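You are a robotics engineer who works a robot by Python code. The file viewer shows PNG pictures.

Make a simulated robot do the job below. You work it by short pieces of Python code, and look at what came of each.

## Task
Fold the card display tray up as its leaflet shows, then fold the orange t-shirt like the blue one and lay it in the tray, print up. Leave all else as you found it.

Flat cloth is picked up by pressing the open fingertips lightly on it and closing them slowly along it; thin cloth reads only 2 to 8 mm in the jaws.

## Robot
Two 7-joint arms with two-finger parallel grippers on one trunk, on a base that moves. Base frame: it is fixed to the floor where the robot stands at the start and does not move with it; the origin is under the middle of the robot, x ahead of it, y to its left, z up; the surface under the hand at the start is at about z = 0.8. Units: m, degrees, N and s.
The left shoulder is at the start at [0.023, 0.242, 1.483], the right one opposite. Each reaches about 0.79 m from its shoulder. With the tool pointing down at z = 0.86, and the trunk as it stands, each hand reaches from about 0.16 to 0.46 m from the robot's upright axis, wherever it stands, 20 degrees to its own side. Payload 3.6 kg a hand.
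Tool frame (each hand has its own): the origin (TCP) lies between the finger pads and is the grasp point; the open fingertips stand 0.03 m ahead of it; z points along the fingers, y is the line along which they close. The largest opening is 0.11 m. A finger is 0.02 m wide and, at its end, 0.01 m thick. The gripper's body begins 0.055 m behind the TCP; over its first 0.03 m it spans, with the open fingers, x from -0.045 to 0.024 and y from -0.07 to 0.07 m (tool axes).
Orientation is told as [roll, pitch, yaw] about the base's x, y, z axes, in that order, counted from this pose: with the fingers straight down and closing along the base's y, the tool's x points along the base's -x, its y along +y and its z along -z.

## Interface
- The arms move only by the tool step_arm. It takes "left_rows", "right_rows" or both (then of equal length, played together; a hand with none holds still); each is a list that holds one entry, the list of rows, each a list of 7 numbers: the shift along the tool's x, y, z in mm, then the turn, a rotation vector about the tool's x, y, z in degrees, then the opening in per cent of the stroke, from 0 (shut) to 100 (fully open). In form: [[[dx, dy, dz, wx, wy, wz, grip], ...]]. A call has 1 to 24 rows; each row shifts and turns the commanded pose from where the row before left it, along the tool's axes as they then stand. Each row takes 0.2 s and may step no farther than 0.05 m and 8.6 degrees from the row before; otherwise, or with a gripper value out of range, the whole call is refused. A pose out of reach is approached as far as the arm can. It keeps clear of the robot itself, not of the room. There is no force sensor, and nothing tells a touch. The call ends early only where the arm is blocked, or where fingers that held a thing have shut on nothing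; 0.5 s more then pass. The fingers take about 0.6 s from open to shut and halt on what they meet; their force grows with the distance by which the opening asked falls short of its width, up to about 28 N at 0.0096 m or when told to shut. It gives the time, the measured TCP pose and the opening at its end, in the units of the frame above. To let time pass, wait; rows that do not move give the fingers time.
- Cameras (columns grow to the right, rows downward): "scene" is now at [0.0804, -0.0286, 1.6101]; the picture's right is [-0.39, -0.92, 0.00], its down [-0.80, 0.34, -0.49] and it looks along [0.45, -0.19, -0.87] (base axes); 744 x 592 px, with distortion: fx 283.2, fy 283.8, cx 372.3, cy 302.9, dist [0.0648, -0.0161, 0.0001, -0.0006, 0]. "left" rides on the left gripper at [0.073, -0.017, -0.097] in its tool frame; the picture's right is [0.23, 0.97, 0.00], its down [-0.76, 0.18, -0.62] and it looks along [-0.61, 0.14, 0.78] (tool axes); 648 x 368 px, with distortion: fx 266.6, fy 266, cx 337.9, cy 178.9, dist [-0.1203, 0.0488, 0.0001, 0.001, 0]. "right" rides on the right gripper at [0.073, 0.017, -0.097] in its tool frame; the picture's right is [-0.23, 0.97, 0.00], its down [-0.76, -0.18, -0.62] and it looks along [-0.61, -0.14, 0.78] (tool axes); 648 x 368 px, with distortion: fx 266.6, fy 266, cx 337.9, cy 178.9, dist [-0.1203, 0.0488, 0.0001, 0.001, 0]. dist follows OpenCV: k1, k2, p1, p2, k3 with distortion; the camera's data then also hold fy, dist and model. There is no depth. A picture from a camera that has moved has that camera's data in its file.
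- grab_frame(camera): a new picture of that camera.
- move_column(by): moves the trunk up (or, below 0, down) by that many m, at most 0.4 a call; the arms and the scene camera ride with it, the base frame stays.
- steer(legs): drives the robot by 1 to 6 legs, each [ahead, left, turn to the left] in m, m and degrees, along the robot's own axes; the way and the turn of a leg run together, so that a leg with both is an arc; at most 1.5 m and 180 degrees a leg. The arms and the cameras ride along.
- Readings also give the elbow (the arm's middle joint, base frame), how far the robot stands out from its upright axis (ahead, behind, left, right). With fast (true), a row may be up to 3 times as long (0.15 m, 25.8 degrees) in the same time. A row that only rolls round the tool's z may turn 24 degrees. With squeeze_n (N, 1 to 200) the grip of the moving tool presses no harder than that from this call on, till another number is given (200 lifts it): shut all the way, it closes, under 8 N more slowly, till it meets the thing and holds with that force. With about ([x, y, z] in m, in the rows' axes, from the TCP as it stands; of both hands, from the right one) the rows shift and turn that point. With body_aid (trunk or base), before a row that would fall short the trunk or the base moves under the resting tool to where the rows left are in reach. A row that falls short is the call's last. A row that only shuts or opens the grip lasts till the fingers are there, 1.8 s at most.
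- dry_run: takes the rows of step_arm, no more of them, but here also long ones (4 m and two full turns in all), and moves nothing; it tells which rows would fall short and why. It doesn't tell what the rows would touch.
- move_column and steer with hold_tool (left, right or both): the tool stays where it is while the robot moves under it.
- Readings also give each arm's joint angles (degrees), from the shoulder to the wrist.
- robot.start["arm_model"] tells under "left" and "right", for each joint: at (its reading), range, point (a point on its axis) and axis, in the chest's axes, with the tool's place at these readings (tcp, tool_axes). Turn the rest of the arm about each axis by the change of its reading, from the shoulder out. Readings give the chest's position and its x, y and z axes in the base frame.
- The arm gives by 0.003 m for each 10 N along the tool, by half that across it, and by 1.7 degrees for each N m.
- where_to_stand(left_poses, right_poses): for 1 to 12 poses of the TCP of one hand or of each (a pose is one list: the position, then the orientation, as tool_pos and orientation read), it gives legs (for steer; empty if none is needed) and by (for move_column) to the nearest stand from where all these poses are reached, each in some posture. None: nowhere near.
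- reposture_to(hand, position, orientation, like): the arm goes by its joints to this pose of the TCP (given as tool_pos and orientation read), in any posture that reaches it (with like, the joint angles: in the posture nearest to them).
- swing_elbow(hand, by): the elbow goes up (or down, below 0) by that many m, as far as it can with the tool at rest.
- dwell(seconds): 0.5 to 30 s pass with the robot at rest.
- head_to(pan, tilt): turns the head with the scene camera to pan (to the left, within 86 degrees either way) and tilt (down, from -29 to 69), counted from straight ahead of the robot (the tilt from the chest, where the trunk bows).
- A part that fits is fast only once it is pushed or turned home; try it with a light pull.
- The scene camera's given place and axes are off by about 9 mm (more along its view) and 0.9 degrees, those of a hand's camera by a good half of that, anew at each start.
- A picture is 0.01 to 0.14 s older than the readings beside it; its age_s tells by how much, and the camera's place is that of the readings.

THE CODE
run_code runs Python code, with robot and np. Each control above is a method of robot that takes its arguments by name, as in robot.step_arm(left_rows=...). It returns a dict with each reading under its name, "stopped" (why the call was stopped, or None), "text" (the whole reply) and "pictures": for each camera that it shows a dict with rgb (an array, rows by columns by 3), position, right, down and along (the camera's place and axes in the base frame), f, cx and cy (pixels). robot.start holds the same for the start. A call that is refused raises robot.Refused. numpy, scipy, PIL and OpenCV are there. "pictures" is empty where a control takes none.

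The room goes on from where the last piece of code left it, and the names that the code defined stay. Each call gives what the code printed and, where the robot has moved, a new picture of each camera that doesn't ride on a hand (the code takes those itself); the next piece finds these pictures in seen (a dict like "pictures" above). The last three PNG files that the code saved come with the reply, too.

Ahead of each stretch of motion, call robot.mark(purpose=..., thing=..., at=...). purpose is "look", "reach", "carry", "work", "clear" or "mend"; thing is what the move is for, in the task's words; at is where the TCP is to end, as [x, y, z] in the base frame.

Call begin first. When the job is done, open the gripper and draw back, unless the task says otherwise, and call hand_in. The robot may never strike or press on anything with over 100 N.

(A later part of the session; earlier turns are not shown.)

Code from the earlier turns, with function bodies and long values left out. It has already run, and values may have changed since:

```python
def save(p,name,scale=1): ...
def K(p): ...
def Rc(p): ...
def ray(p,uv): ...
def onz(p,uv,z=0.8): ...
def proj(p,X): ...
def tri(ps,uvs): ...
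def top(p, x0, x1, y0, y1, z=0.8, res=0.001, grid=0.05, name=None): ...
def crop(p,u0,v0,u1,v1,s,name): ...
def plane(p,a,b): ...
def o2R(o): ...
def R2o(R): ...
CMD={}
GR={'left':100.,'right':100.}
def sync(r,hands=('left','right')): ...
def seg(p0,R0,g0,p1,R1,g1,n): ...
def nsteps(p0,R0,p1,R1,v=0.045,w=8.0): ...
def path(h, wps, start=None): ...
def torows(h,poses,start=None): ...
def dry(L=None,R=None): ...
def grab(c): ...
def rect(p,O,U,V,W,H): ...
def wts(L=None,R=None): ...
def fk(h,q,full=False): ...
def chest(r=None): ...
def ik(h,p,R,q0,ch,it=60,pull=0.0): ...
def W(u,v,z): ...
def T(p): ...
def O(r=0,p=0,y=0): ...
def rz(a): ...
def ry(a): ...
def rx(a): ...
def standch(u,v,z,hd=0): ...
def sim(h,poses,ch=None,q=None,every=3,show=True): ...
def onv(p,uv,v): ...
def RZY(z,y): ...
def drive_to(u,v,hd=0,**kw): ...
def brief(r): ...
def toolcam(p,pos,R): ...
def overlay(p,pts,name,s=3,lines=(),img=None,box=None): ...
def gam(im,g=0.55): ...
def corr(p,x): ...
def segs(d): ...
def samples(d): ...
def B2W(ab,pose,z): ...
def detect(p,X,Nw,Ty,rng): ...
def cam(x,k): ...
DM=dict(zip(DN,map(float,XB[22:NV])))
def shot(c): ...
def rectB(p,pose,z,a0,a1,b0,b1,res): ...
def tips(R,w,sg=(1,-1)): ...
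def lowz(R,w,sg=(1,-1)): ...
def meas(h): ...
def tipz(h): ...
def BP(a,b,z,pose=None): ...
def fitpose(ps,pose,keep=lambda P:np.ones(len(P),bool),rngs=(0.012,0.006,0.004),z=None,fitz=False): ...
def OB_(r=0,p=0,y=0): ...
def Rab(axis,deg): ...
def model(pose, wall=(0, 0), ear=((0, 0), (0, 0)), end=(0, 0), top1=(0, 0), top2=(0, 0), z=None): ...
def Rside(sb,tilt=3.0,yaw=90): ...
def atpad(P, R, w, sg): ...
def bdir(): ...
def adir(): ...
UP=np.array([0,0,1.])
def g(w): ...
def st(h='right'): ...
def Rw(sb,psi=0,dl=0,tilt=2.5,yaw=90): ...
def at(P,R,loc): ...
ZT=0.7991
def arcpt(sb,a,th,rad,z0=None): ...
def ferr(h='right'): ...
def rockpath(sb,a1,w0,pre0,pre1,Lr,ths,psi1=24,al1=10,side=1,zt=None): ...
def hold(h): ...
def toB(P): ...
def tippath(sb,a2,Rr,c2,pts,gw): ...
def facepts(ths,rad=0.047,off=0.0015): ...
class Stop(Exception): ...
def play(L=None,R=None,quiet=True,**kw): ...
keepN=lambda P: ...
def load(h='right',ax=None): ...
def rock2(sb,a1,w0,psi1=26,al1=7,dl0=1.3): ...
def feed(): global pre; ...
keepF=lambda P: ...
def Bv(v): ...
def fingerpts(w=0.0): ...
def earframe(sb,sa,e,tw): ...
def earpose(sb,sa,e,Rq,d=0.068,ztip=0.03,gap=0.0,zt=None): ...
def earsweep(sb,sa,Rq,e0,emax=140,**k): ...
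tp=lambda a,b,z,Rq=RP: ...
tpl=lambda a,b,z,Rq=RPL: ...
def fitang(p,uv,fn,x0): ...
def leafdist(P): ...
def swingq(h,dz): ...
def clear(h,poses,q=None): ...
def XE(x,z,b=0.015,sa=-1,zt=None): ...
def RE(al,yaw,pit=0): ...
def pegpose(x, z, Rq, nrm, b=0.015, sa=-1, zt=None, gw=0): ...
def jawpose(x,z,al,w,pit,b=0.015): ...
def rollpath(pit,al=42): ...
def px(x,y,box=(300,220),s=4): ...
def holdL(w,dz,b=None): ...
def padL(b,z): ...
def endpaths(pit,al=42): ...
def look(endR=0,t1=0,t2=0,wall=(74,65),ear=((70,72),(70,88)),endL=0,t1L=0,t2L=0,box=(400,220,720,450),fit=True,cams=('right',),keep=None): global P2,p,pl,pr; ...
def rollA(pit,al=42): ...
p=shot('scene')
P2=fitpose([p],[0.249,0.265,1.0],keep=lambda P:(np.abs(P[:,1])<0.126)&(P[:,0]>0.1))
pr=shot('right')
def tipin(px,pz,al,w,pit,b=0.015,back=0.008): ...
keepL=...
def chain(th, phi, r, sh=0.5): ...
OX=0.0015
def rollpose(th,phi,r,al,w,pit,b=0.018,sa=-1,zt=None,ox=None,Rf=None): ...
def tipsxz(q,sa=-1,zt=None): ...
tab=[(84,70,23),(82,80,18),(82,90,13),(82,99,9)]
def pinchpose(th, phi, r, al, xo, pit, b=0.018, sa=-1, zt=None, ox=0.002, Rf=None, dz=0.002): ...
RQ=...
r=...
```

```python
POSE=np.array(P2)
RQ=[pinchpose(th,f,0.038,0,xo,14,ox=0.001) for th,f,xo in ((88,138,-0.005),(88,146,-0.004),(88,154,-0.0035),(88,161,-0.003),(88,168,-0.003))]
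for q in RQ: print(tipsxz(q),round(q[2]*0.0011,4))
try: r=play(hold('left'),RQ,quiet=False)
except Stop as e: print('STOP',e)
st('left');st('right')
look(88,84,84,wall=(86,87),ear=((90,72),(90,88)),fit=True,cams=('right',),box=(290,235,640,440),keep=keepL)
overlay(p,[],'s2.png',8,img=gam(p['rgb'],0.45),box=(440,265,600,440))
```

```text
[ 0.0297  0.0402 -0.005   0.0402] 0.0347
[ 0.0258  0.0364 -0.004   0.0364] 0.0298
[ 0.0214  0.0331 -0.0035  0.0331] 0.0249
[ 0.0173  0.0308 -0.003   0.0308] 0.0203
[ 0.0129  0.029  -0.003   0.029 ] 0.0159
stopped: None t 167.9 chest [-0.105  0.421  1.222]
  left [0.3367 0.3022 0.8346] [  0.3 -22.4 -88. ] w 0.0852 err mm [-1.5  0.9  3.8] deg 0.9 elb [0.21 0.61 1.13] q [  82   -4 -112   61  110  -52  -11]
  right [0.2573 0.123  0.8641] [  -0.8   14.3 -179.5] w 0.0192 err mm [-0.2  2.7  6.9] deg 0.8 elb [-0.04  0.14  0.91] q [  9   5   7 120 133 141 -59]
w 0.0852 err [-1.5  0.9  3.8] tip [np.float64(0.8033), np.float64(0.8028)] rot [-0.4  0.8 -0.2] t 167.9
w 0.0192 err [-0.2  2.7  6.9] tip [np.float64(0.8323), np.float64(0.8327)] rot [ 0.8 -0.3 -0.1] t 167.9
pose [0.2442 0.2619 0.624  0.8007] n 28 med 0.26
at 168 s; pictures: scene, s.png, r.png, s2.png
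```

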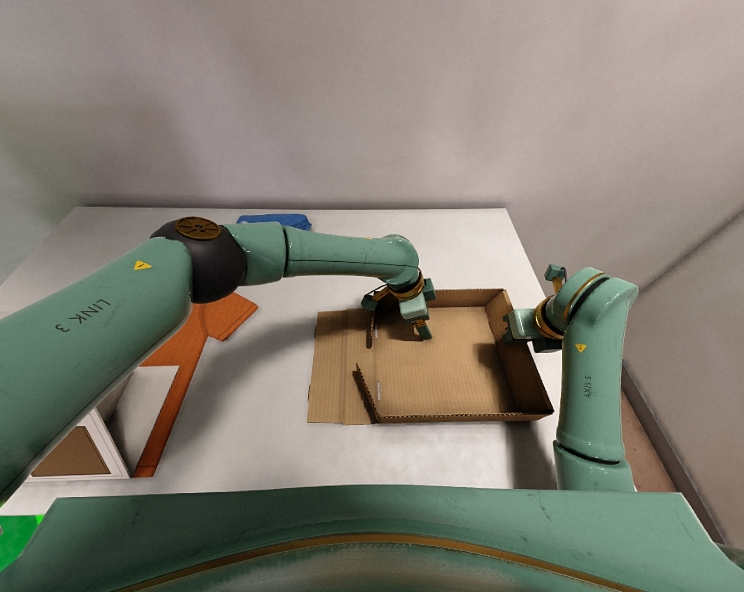

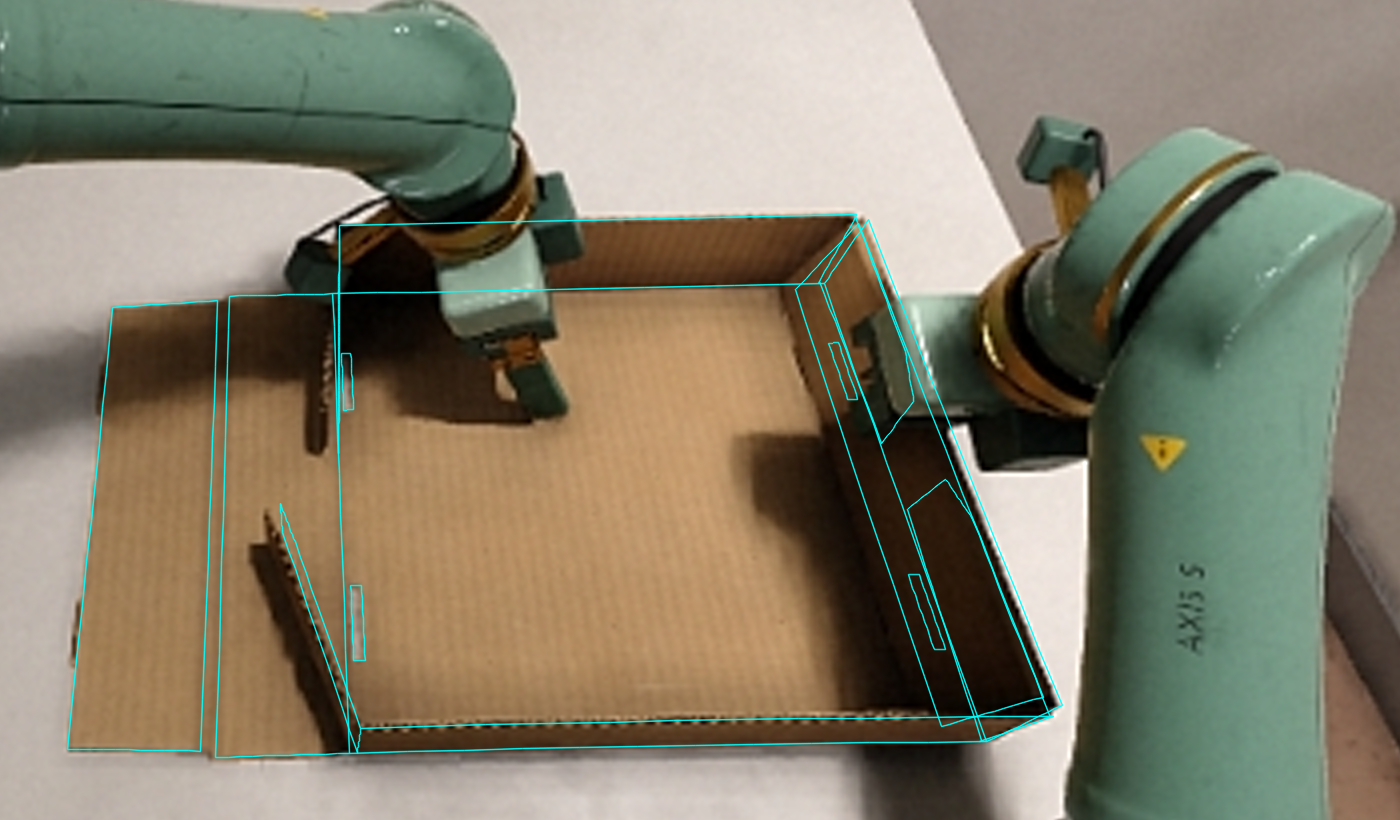

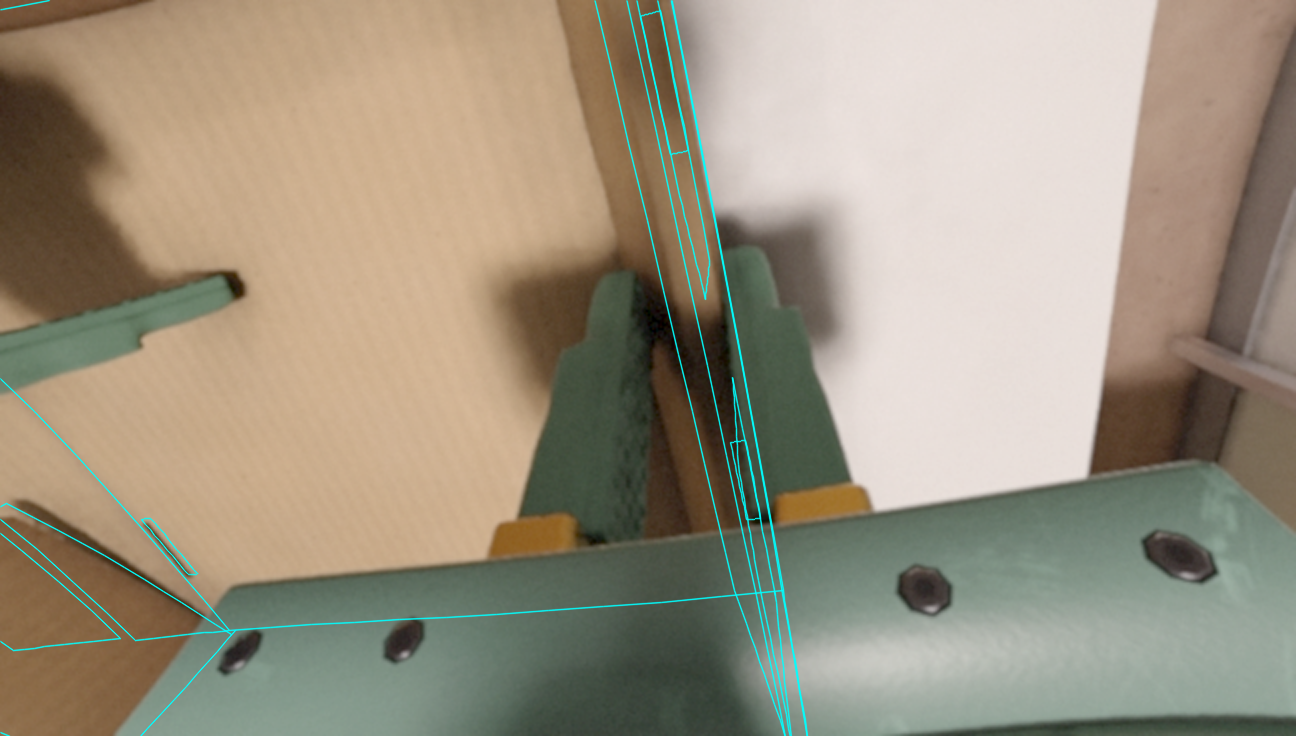

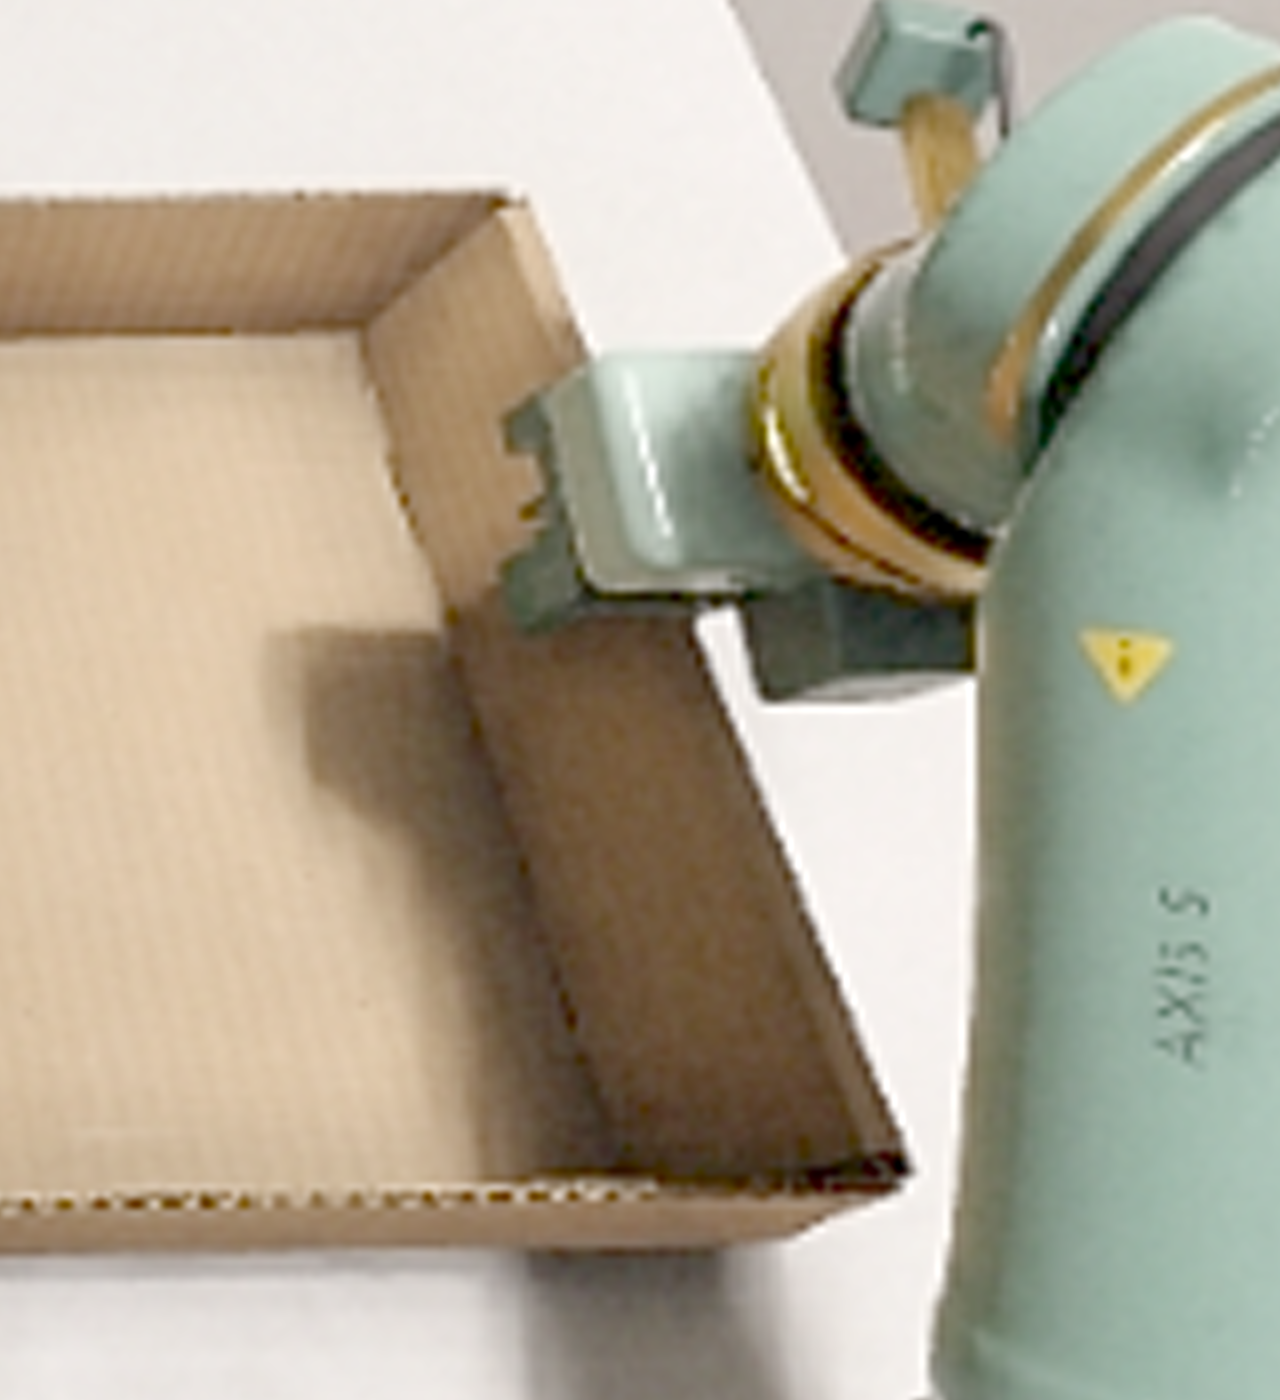

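```python
POSE=np.array(P2)
def midpose(xc,z,w,pit=14,b=0.018,al=0): 
    Rq=RE(al,180,pit); return (at(XE(xc,z,b),Rq,[0,0,0.03]),Rq,g(w))
print(tipsxz((meas('right')[0],meas('right')[1],g(meas('right')[2]))))
RQ=[midpose(0.0085,0.0360,0.0159),midpose(0.007,0.0378,0.0115),midpose(0.0052,0.039,0.007),midpose(0.0043,0.0392,0.003),midpose(0.0043,0.0392,0.003)]
robot.mark(purpose='work',thing='right inner wall of the tray (press out against the ears)',at=[float(x) for x in RQ[-1][0]])
try: r=play(hold('left'),RQ,quiet=False)
except Stop as e: print('STOP',e)
st('left');st('right')
look(90,70,110,wall=(87,88),ear=((90,72),(90,88)),fit=True,cams=('right',),box=(290,235,640,440),keep=keepL)
overlay(p,[],'s2.png',8,img=gam(p['rgb'],0.45),box=(440,265,600,440))
overlay(pr,[],'r.png',4,img=gam(pr['rgb']),box=(220,0,460,280))
```

```text
[ 0.0182  0.0361 -0.001   0.0358]
stopped: None t 169.5 chest [-0.104  0.42   1.222]
  left [0.3368 0.3004 0.835 ] [ -0.1 -22.5 -87.7] w 0.0855 err mm [-1.4 -0.9  4.2] deg 1.3 elb [0.21 0.61 1.13] q [  82   -4 -112   61  110  -52  -11]
  right [0.2574 0.1202 0.8657] [  -1.2   13.9 -179.8] w 0.0181 err mm [ 0.9  1.1 -1.7] deg 1.2 elb [-0.04  0.14  0.91] q [ 10   6   7 121 133 143 -60]
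w 0.0855 err [-1.4 -0.9  4.2] tip [np.float64(0.8034), np.float64(0.8035)] rot [-0.5  1.2 -0.1] t 169.5
w 0.0181 err [ 0.9  1.1 -1.7] tip [np.float64(0.8339), np.float64(0.8344)] rot [ 1.2  0.1 -0.1] t 169.5
pose [0.2445 0.2596 0.7472 0.8007] n 27 med 0.22
at 170 s; pictures: scene, s.png, s2.png, r.png
```

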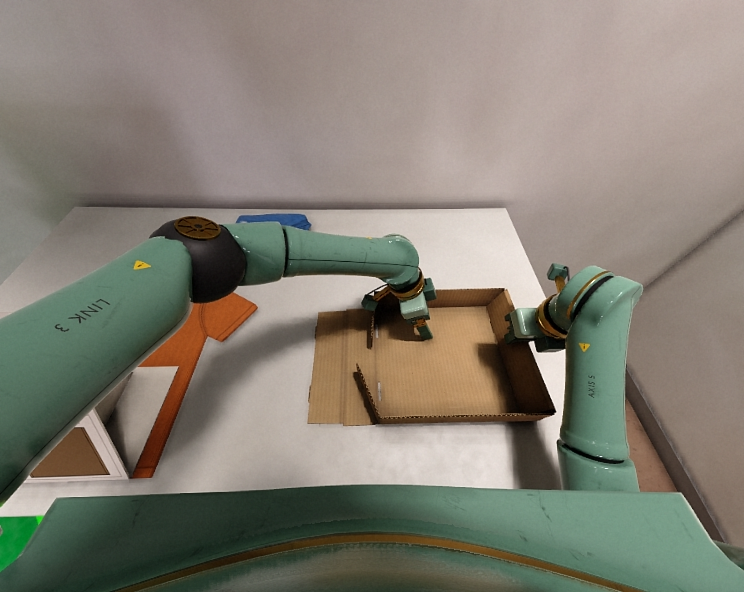

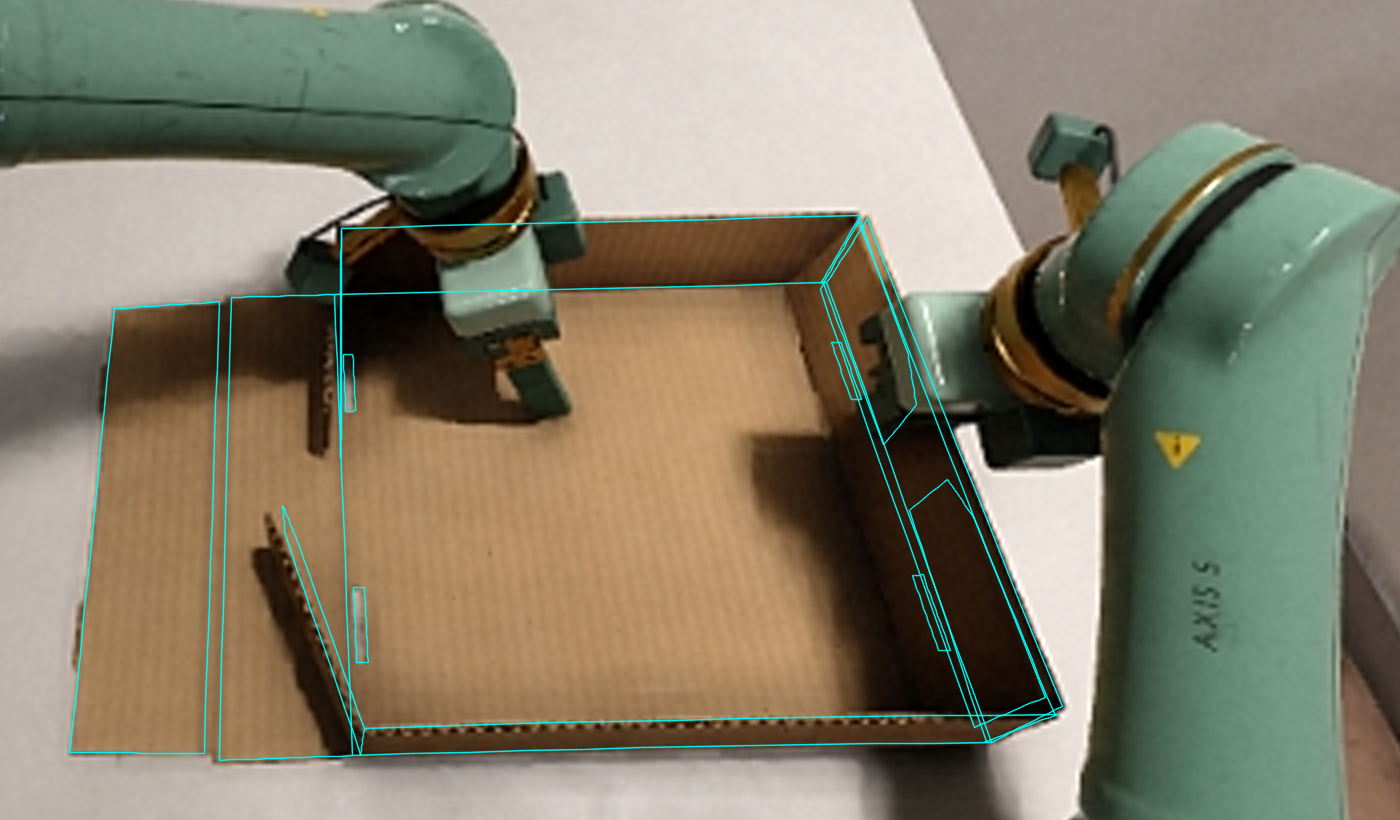

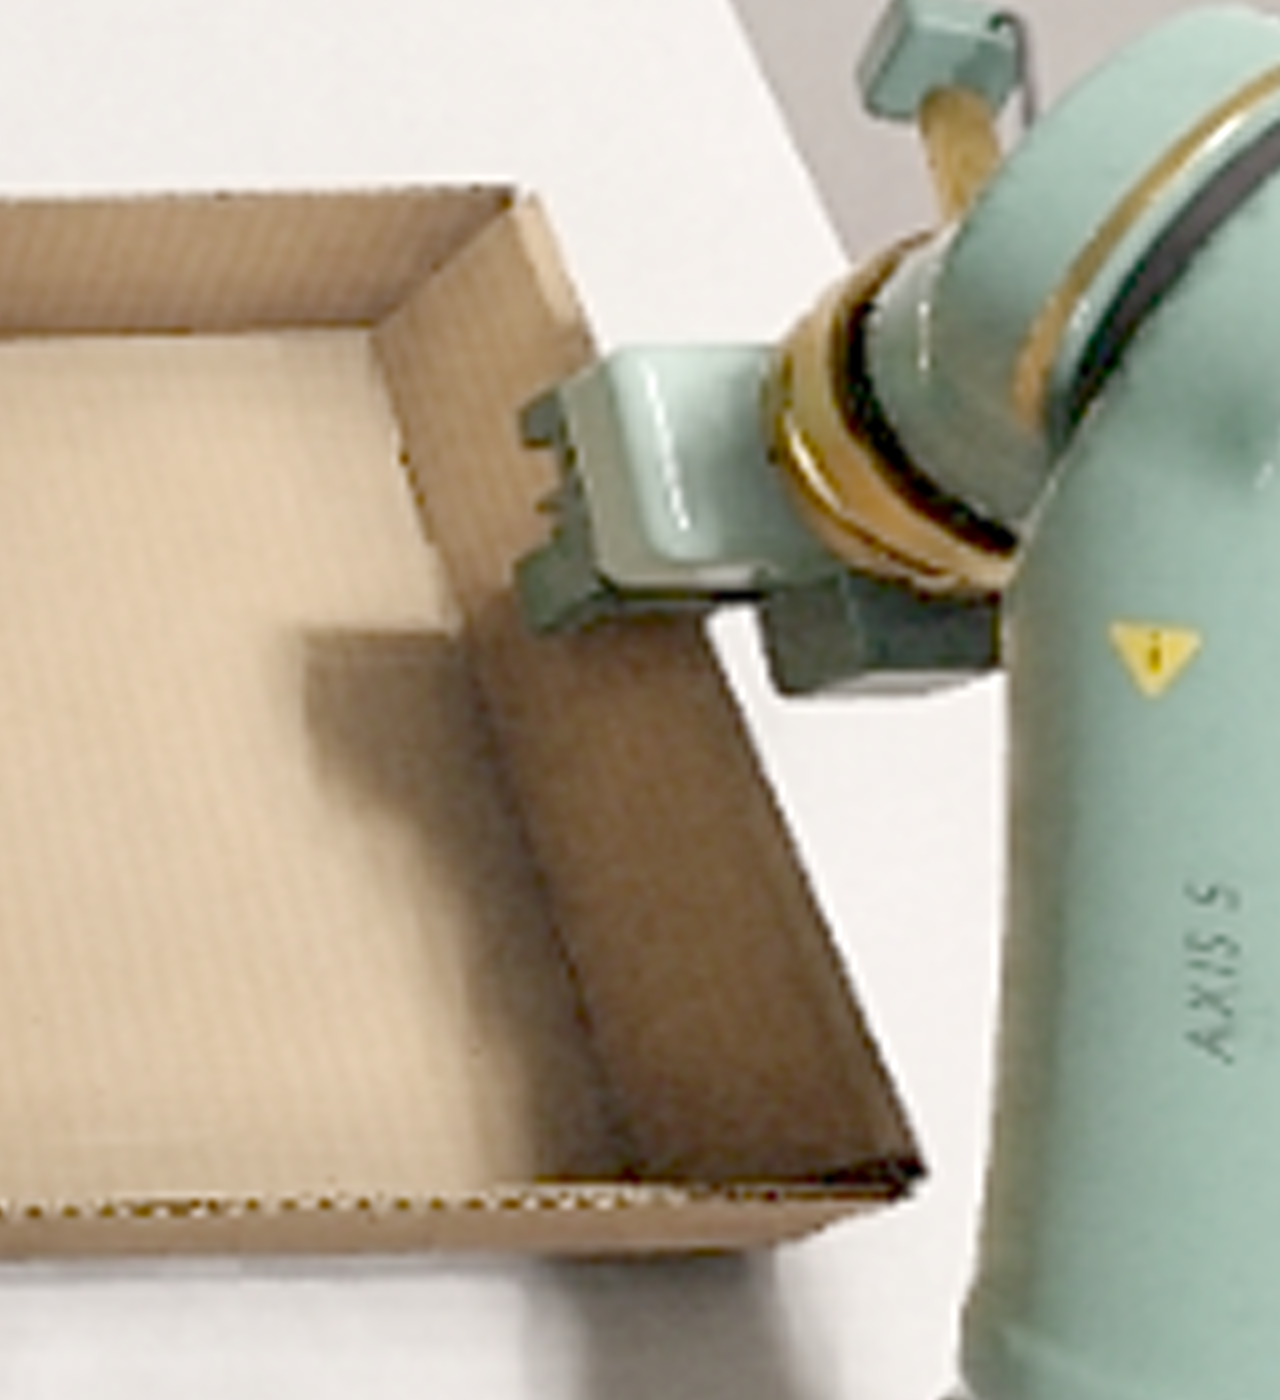

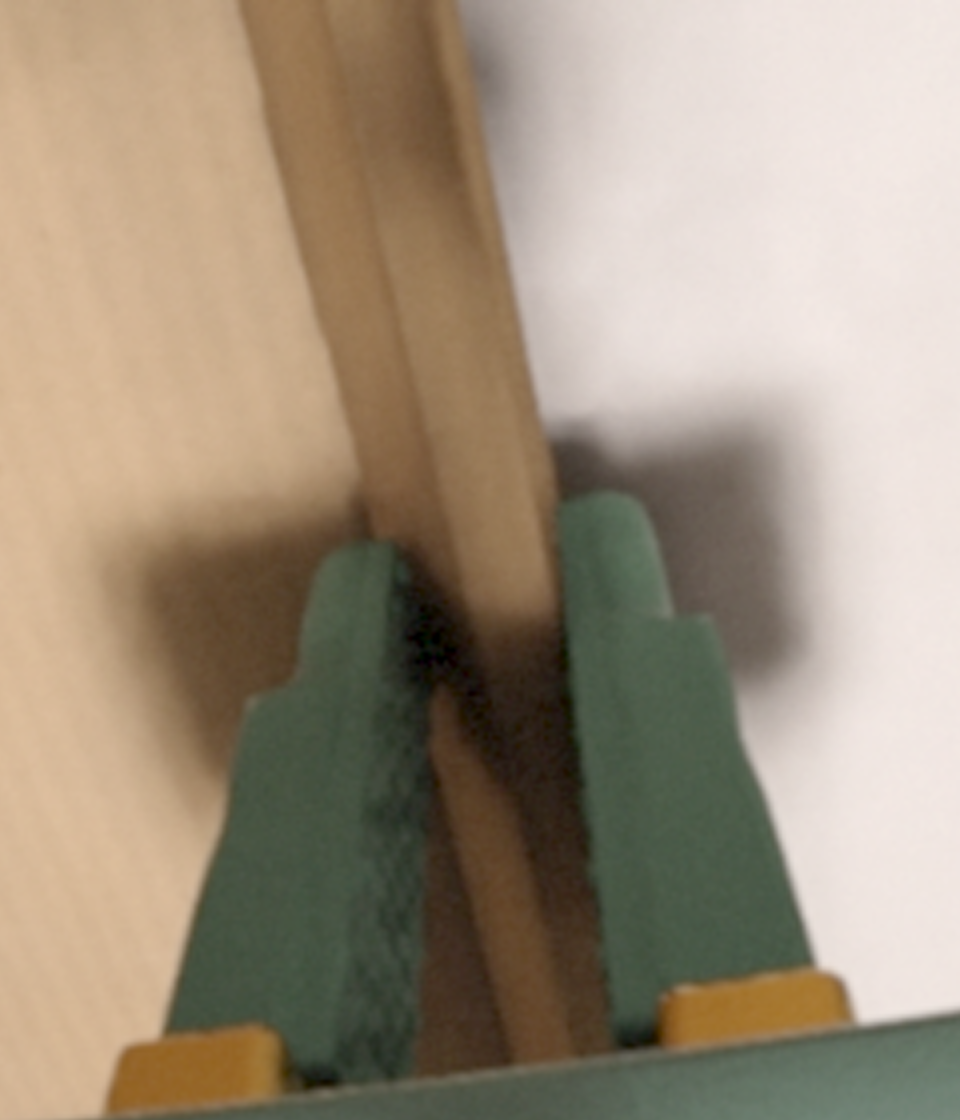

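```python
POSE=np.array(P2)
def rayB(p,uv):
    X=onz(p,uv,0.8)[0]; c=toB(np.array(p['position'])); x=toB(X); return np.array([c[0],c[2]]),np.array([x[0]-c[0],x[2]-c[2]])
def xz(obs,sa=-1,zt=None):
    A=[];B=[]
    for p_,uv in obs:
        c,d=rayB(p_,uv); n=np.array([-d[1],d[0]])/np.linalg.norm(d); A.append(n);B.append(n@c)
    s=np.linalg.lstsq(np.array(A),np.array(B),rcond=None)[0]; return np.round([0.1472-sa*s[0],s[1]-(ZT if zt is None else zt)],4),np.round((np.array(A)@s-B)*1000,1)
sp=lambda x,y:px(x,y,(440,265),8); rp=lambda x,y:px(x,y,(220,0),4)
print('low',xz([(p,sp(372,325)),(p,sp(455,615)),(p,sp(625,1150)),(pr,rp(240,5)),(pr,rp(360,470))]))
print('S',xz([(p,sp(510,210)),(p,sp(555,325)),(p,sp(885,1140)),(pr,rp(325,5)),(pr,rp(448,510))]))
print('F',xz([(p,sp(535,197)),(p,sp(710,635)),(p,sp(926,1165)),(pr,rp(432,5)),(pr,rp(530,510))]))
overlay(p,[],'s2.png',16,img=gam(p['rgb'],0.8),box=(475,280,525,350))
print(DM)
```

```text
low (array([0.0285, 0.0056]), array([ 2.3, -0.5, -1.9,  0.2, -0.1]))
S (array([0.0079, 0.0649]), array([-0.8, -0.6,  1.4, -0.1,  0.1]))
F (array([-0.0001,  0.0641]), array([-0.4,  0.1,  0.3,  0.4, -0.4]))
{'A': 0.1475894006453058, 'B': 0.1286062139824858, 'H': 0.06219539103577072, 'E': 0.10579725906084518, 'H1': 0.05907938718811769, 'S': 0.010370492200844805, 'H2': 0.0606661044076312, 'Bi': 0.12325132870595717, 'sl': 0.068, 'sw': 0.018, 'so': 0.004, 'ge': 0.004554289931786479}
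at 170 s; pictures: s2.png
```

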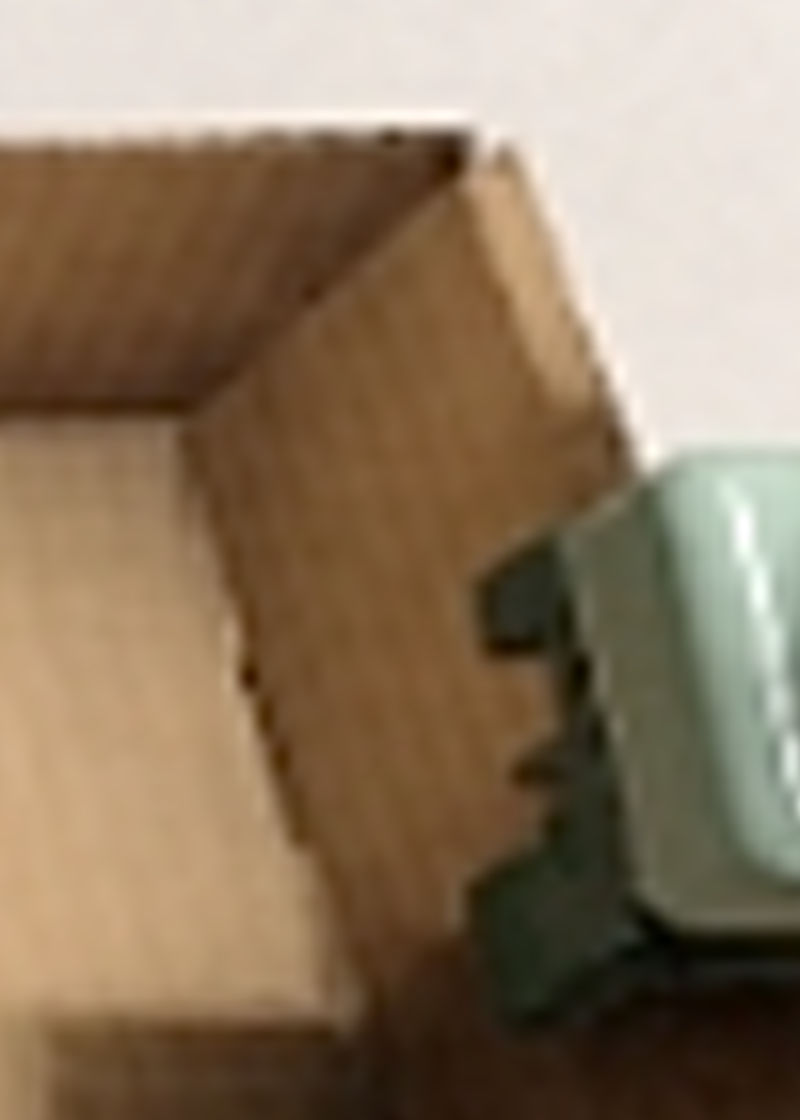

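```python
print(tipsxz((meas('right')[0],meas('right')[1],g(meas('right')[2]))))
RQ=[midpose(-0.002+w_/2,z_,w_) for z_,w_ in ((0.0375,0.021),(0.029,0.0245),(0.018,0.0285),(0.0085,0.0318),(0.0075,0.0318))]
RQ+=[midpose(0.0125,0.0075,0.025),midpose(0.0105,0.0078,0.019),midpose(0.009,0.008,0.014)]
r=dry(None,RQ)
if 'every row' in r['text']:
    robot.mark(purpose='work',thing='right inner wall of the tray (press out against the ears)',at=[float(x) for x in RQ[-1][0]])
    try: r=play(hold('left'),RQ,quiet=False)
    except Stop as e: print('STOP',e)
    st('left');st('right')
    look(90,70,100,wall=(87,88),ear=((90,72),(90,88)),fit=True,cams=('right',),box=(290,235,640,440),keep=keepL)
    overlay(p,[],'s2.png',8,img=gam(p['rgb'],0.45),box=(440,265,600,440))
    overlay(pr,[],'r.png',4,img=gam(pr['rgb']),box=(220,0,460,280))
```

```text
[ 0.0173  0.0377 -0.0008  0.0373]
every row is in reach
stopped: None t 171.4 chest [-0.104  0.42   1.222]
  left [0.3367 0.3006 0.8346] [  0.1 -22.5 -87.7] w 0.0854 err mm [-1.5 -0.7  3.8] deg 1.1 elb [0.21 0.61 1.13] q [  82   -4 -112   61  110  -52  -11]
  right [0.2575 0.1225 0.8372] [  -1.5   14.1 -179.8] w 0.0231 err mm [0.4 1.  1. ] deg 1.5 elb [-0.05  0.17  0.91] q [  8   1  10 117 136 133 -58]
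w 0.0854 err [-1.5 -0.7  3.8] tip [np.float64(0.8031), np.float64(0.803)] rot [-0.5  1.   0. ] t 171.4
w 0.0231 err [0.4 1.  1. ] tip [np.float64(0.8052), np.float64(0.806)] rot [ 1.5 -0.1 -0.2] t 171.4
pose [0.244  0.2591 0.5975 0.8007] n 27 med 0.25
at 172 s; pictures: scene, s.png, s2.png, r.png
```

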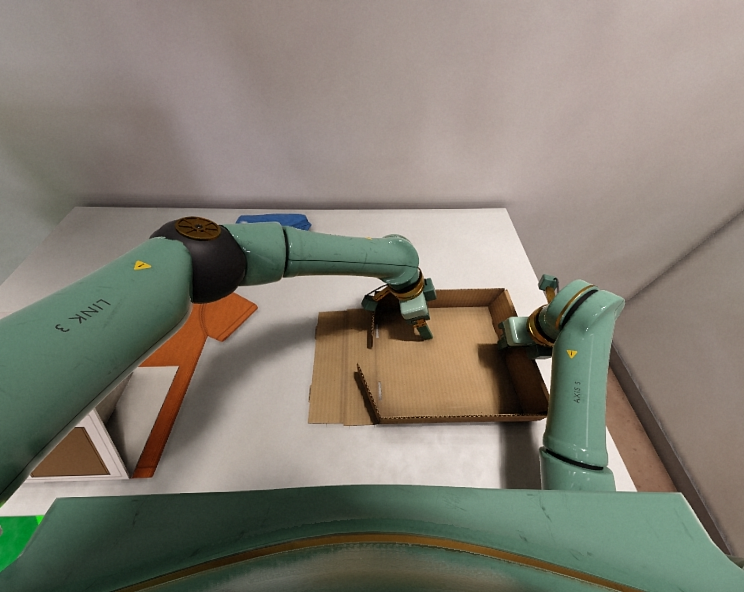

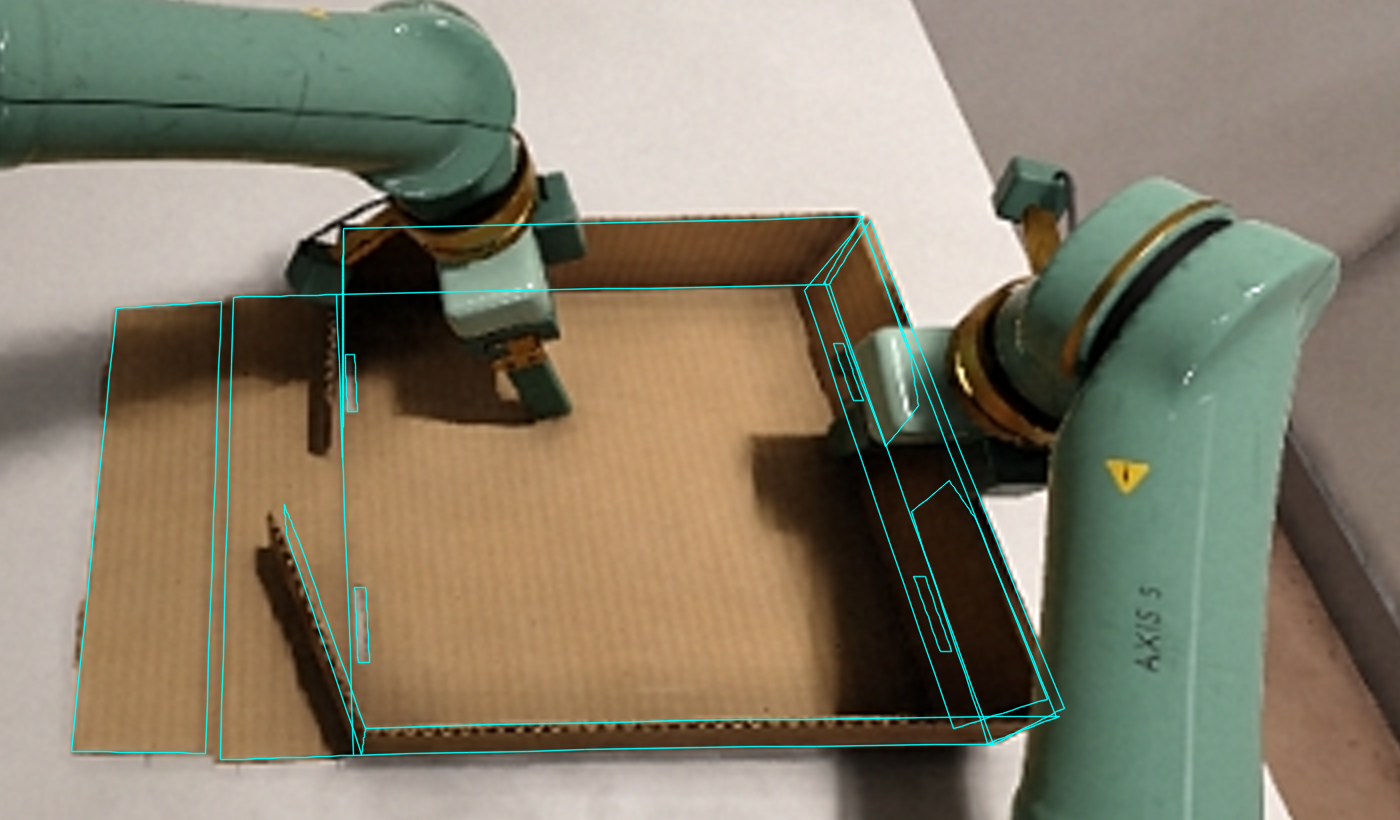

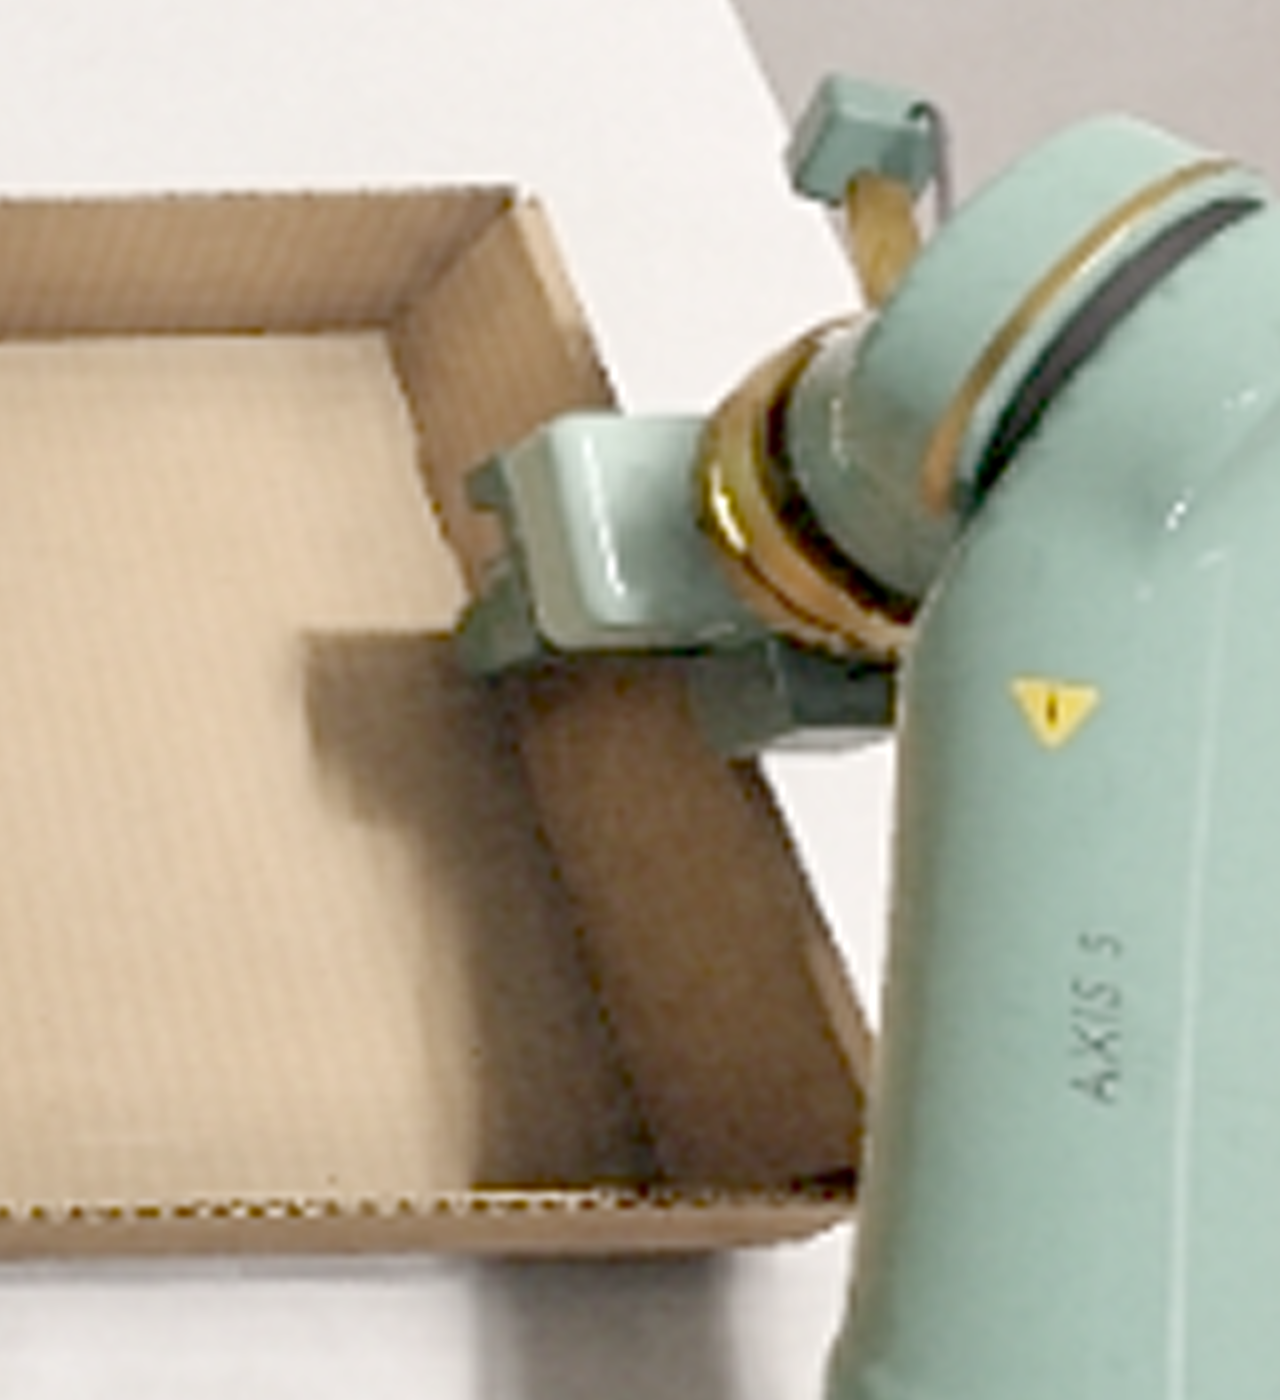

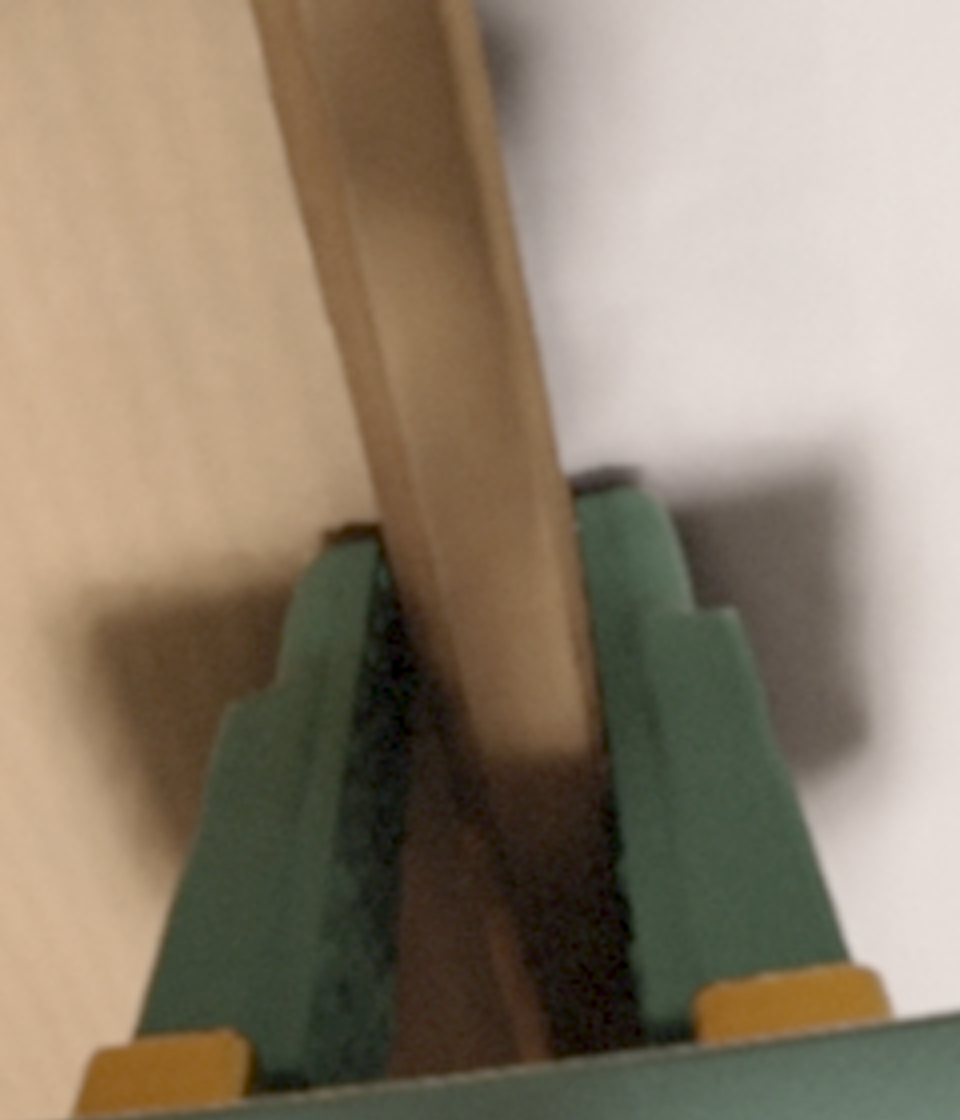

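```python
POSE=np.array(P2)
print(tipsxz((meas('right')[0],meas('right')[1],g(meas('right')[2]))))
def Fpose(al,w,wc,xF=-0.0015,zF=0.064,s=0.052,pit=14,b=0.018):
    Rq=RE(al,180,pit); q=at(XE(xF,zF,b),Rq,[0,w/2,0.03-s]); m=toB(q+Rq@np.array([0,0,0.03])); return (q+bdir()*(b-m[1]),Rq,g(wc))
RQ=[midpose(0.011,0.0085,0.0245),Fpose(-4,0.0285,0.0285,zF=0.0625),Fpose(-8,0.0325,0.0325),Fpose(-8,0.031,0.02),Fpose(-6,0.027,0.012),Fpose(-3.5,0.022,0.005),Fpose(-1,0.016,0),Fpose(1,0.012,0),Fpose(2,0.011,0)]
for q in RQ: print(tipsxz(q))
r=dry(None,RQ)
if 'every row' in r['text']:
    try: r=play(hold('left'),RQ,quiet=False)
    except Stop as e: print('STOP',e)
    st('left');st('right'); print(tipsxz((meas('right')[0],meas('right')[1],g(meas('right')[2]))))
    look(90,70,105,wall=(87,88),ear=((90,72),(90,88)),fit=True,cams=('right',),box=(290,235,640,440),keep=keepL)
    overlay(p,[],'s2.png',8,img=gam(p['rgb'],0.45),box=(440,265,600,440))
    overlay(pr,[],'r.png',4,img=gam(pr['rgb']),box=(220,0,460,280))
```

```text
[ 0.0228  0.0093 -0.0003  0.0087]
[ 0.0232  0.0085 -0.0013  0.0085]
[ 0.0234  0.0102 -0.005   0.0122]
[ 0.0237  0.0095 -0.0085  0.014 ]
[ 0.0167  0.0105 -0.0031  0.0133]
[0.0126 0.0118 0.0007 0.013 ]
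[0.0089 0.0128 0.0039 0.0131]
[0.0056 0.0134 0.0056 0.0134]
[0.0054 0.0137 0.0054 0.0137]
[0.0058 0.0138 0.0058 0.0138]
every row is in reach
stopped: None t 174.3 chest [-0.104  0.42   1.222]
  left [0.3372 0.3013 0.8346] [ -0.  -22.4 -87.8] w 0.0855 err mm [-1.   0.   3.8] deg 1.2 elb [0.21 0.61 1.13] q [  82   -4 -112   61  110  -52  -11]
  right [0.2562 0.1167 0.8409] [  -0.6   14.2 -179.7] w 0.0088 err mm [ 0.   0.  -1.1] deg 1.4 elb [-0.05  0.16  0.91] q [  8   2  11 118 136 134 -59]
w 0.0855 err [-1.   0.   3.8] tip [np.float64(0.8031), np.float64(0.8031)] rot [-0.4  1.1 -0.1] t 174.3
w 0.0088 err [ 0.   0.  -1.1] tip [np.float64(0.8092), np.float64(0.8094)] rot [-1.4 -0.2 -0.2] t 174.3
[0.0094 0.0128 0.0006 0.0127]
pose [0.2446 0.2601 0.6217 0.8007] n 25 med 0.24
at 174 s; pictures: scene, s.png, s2.png, r.png
```

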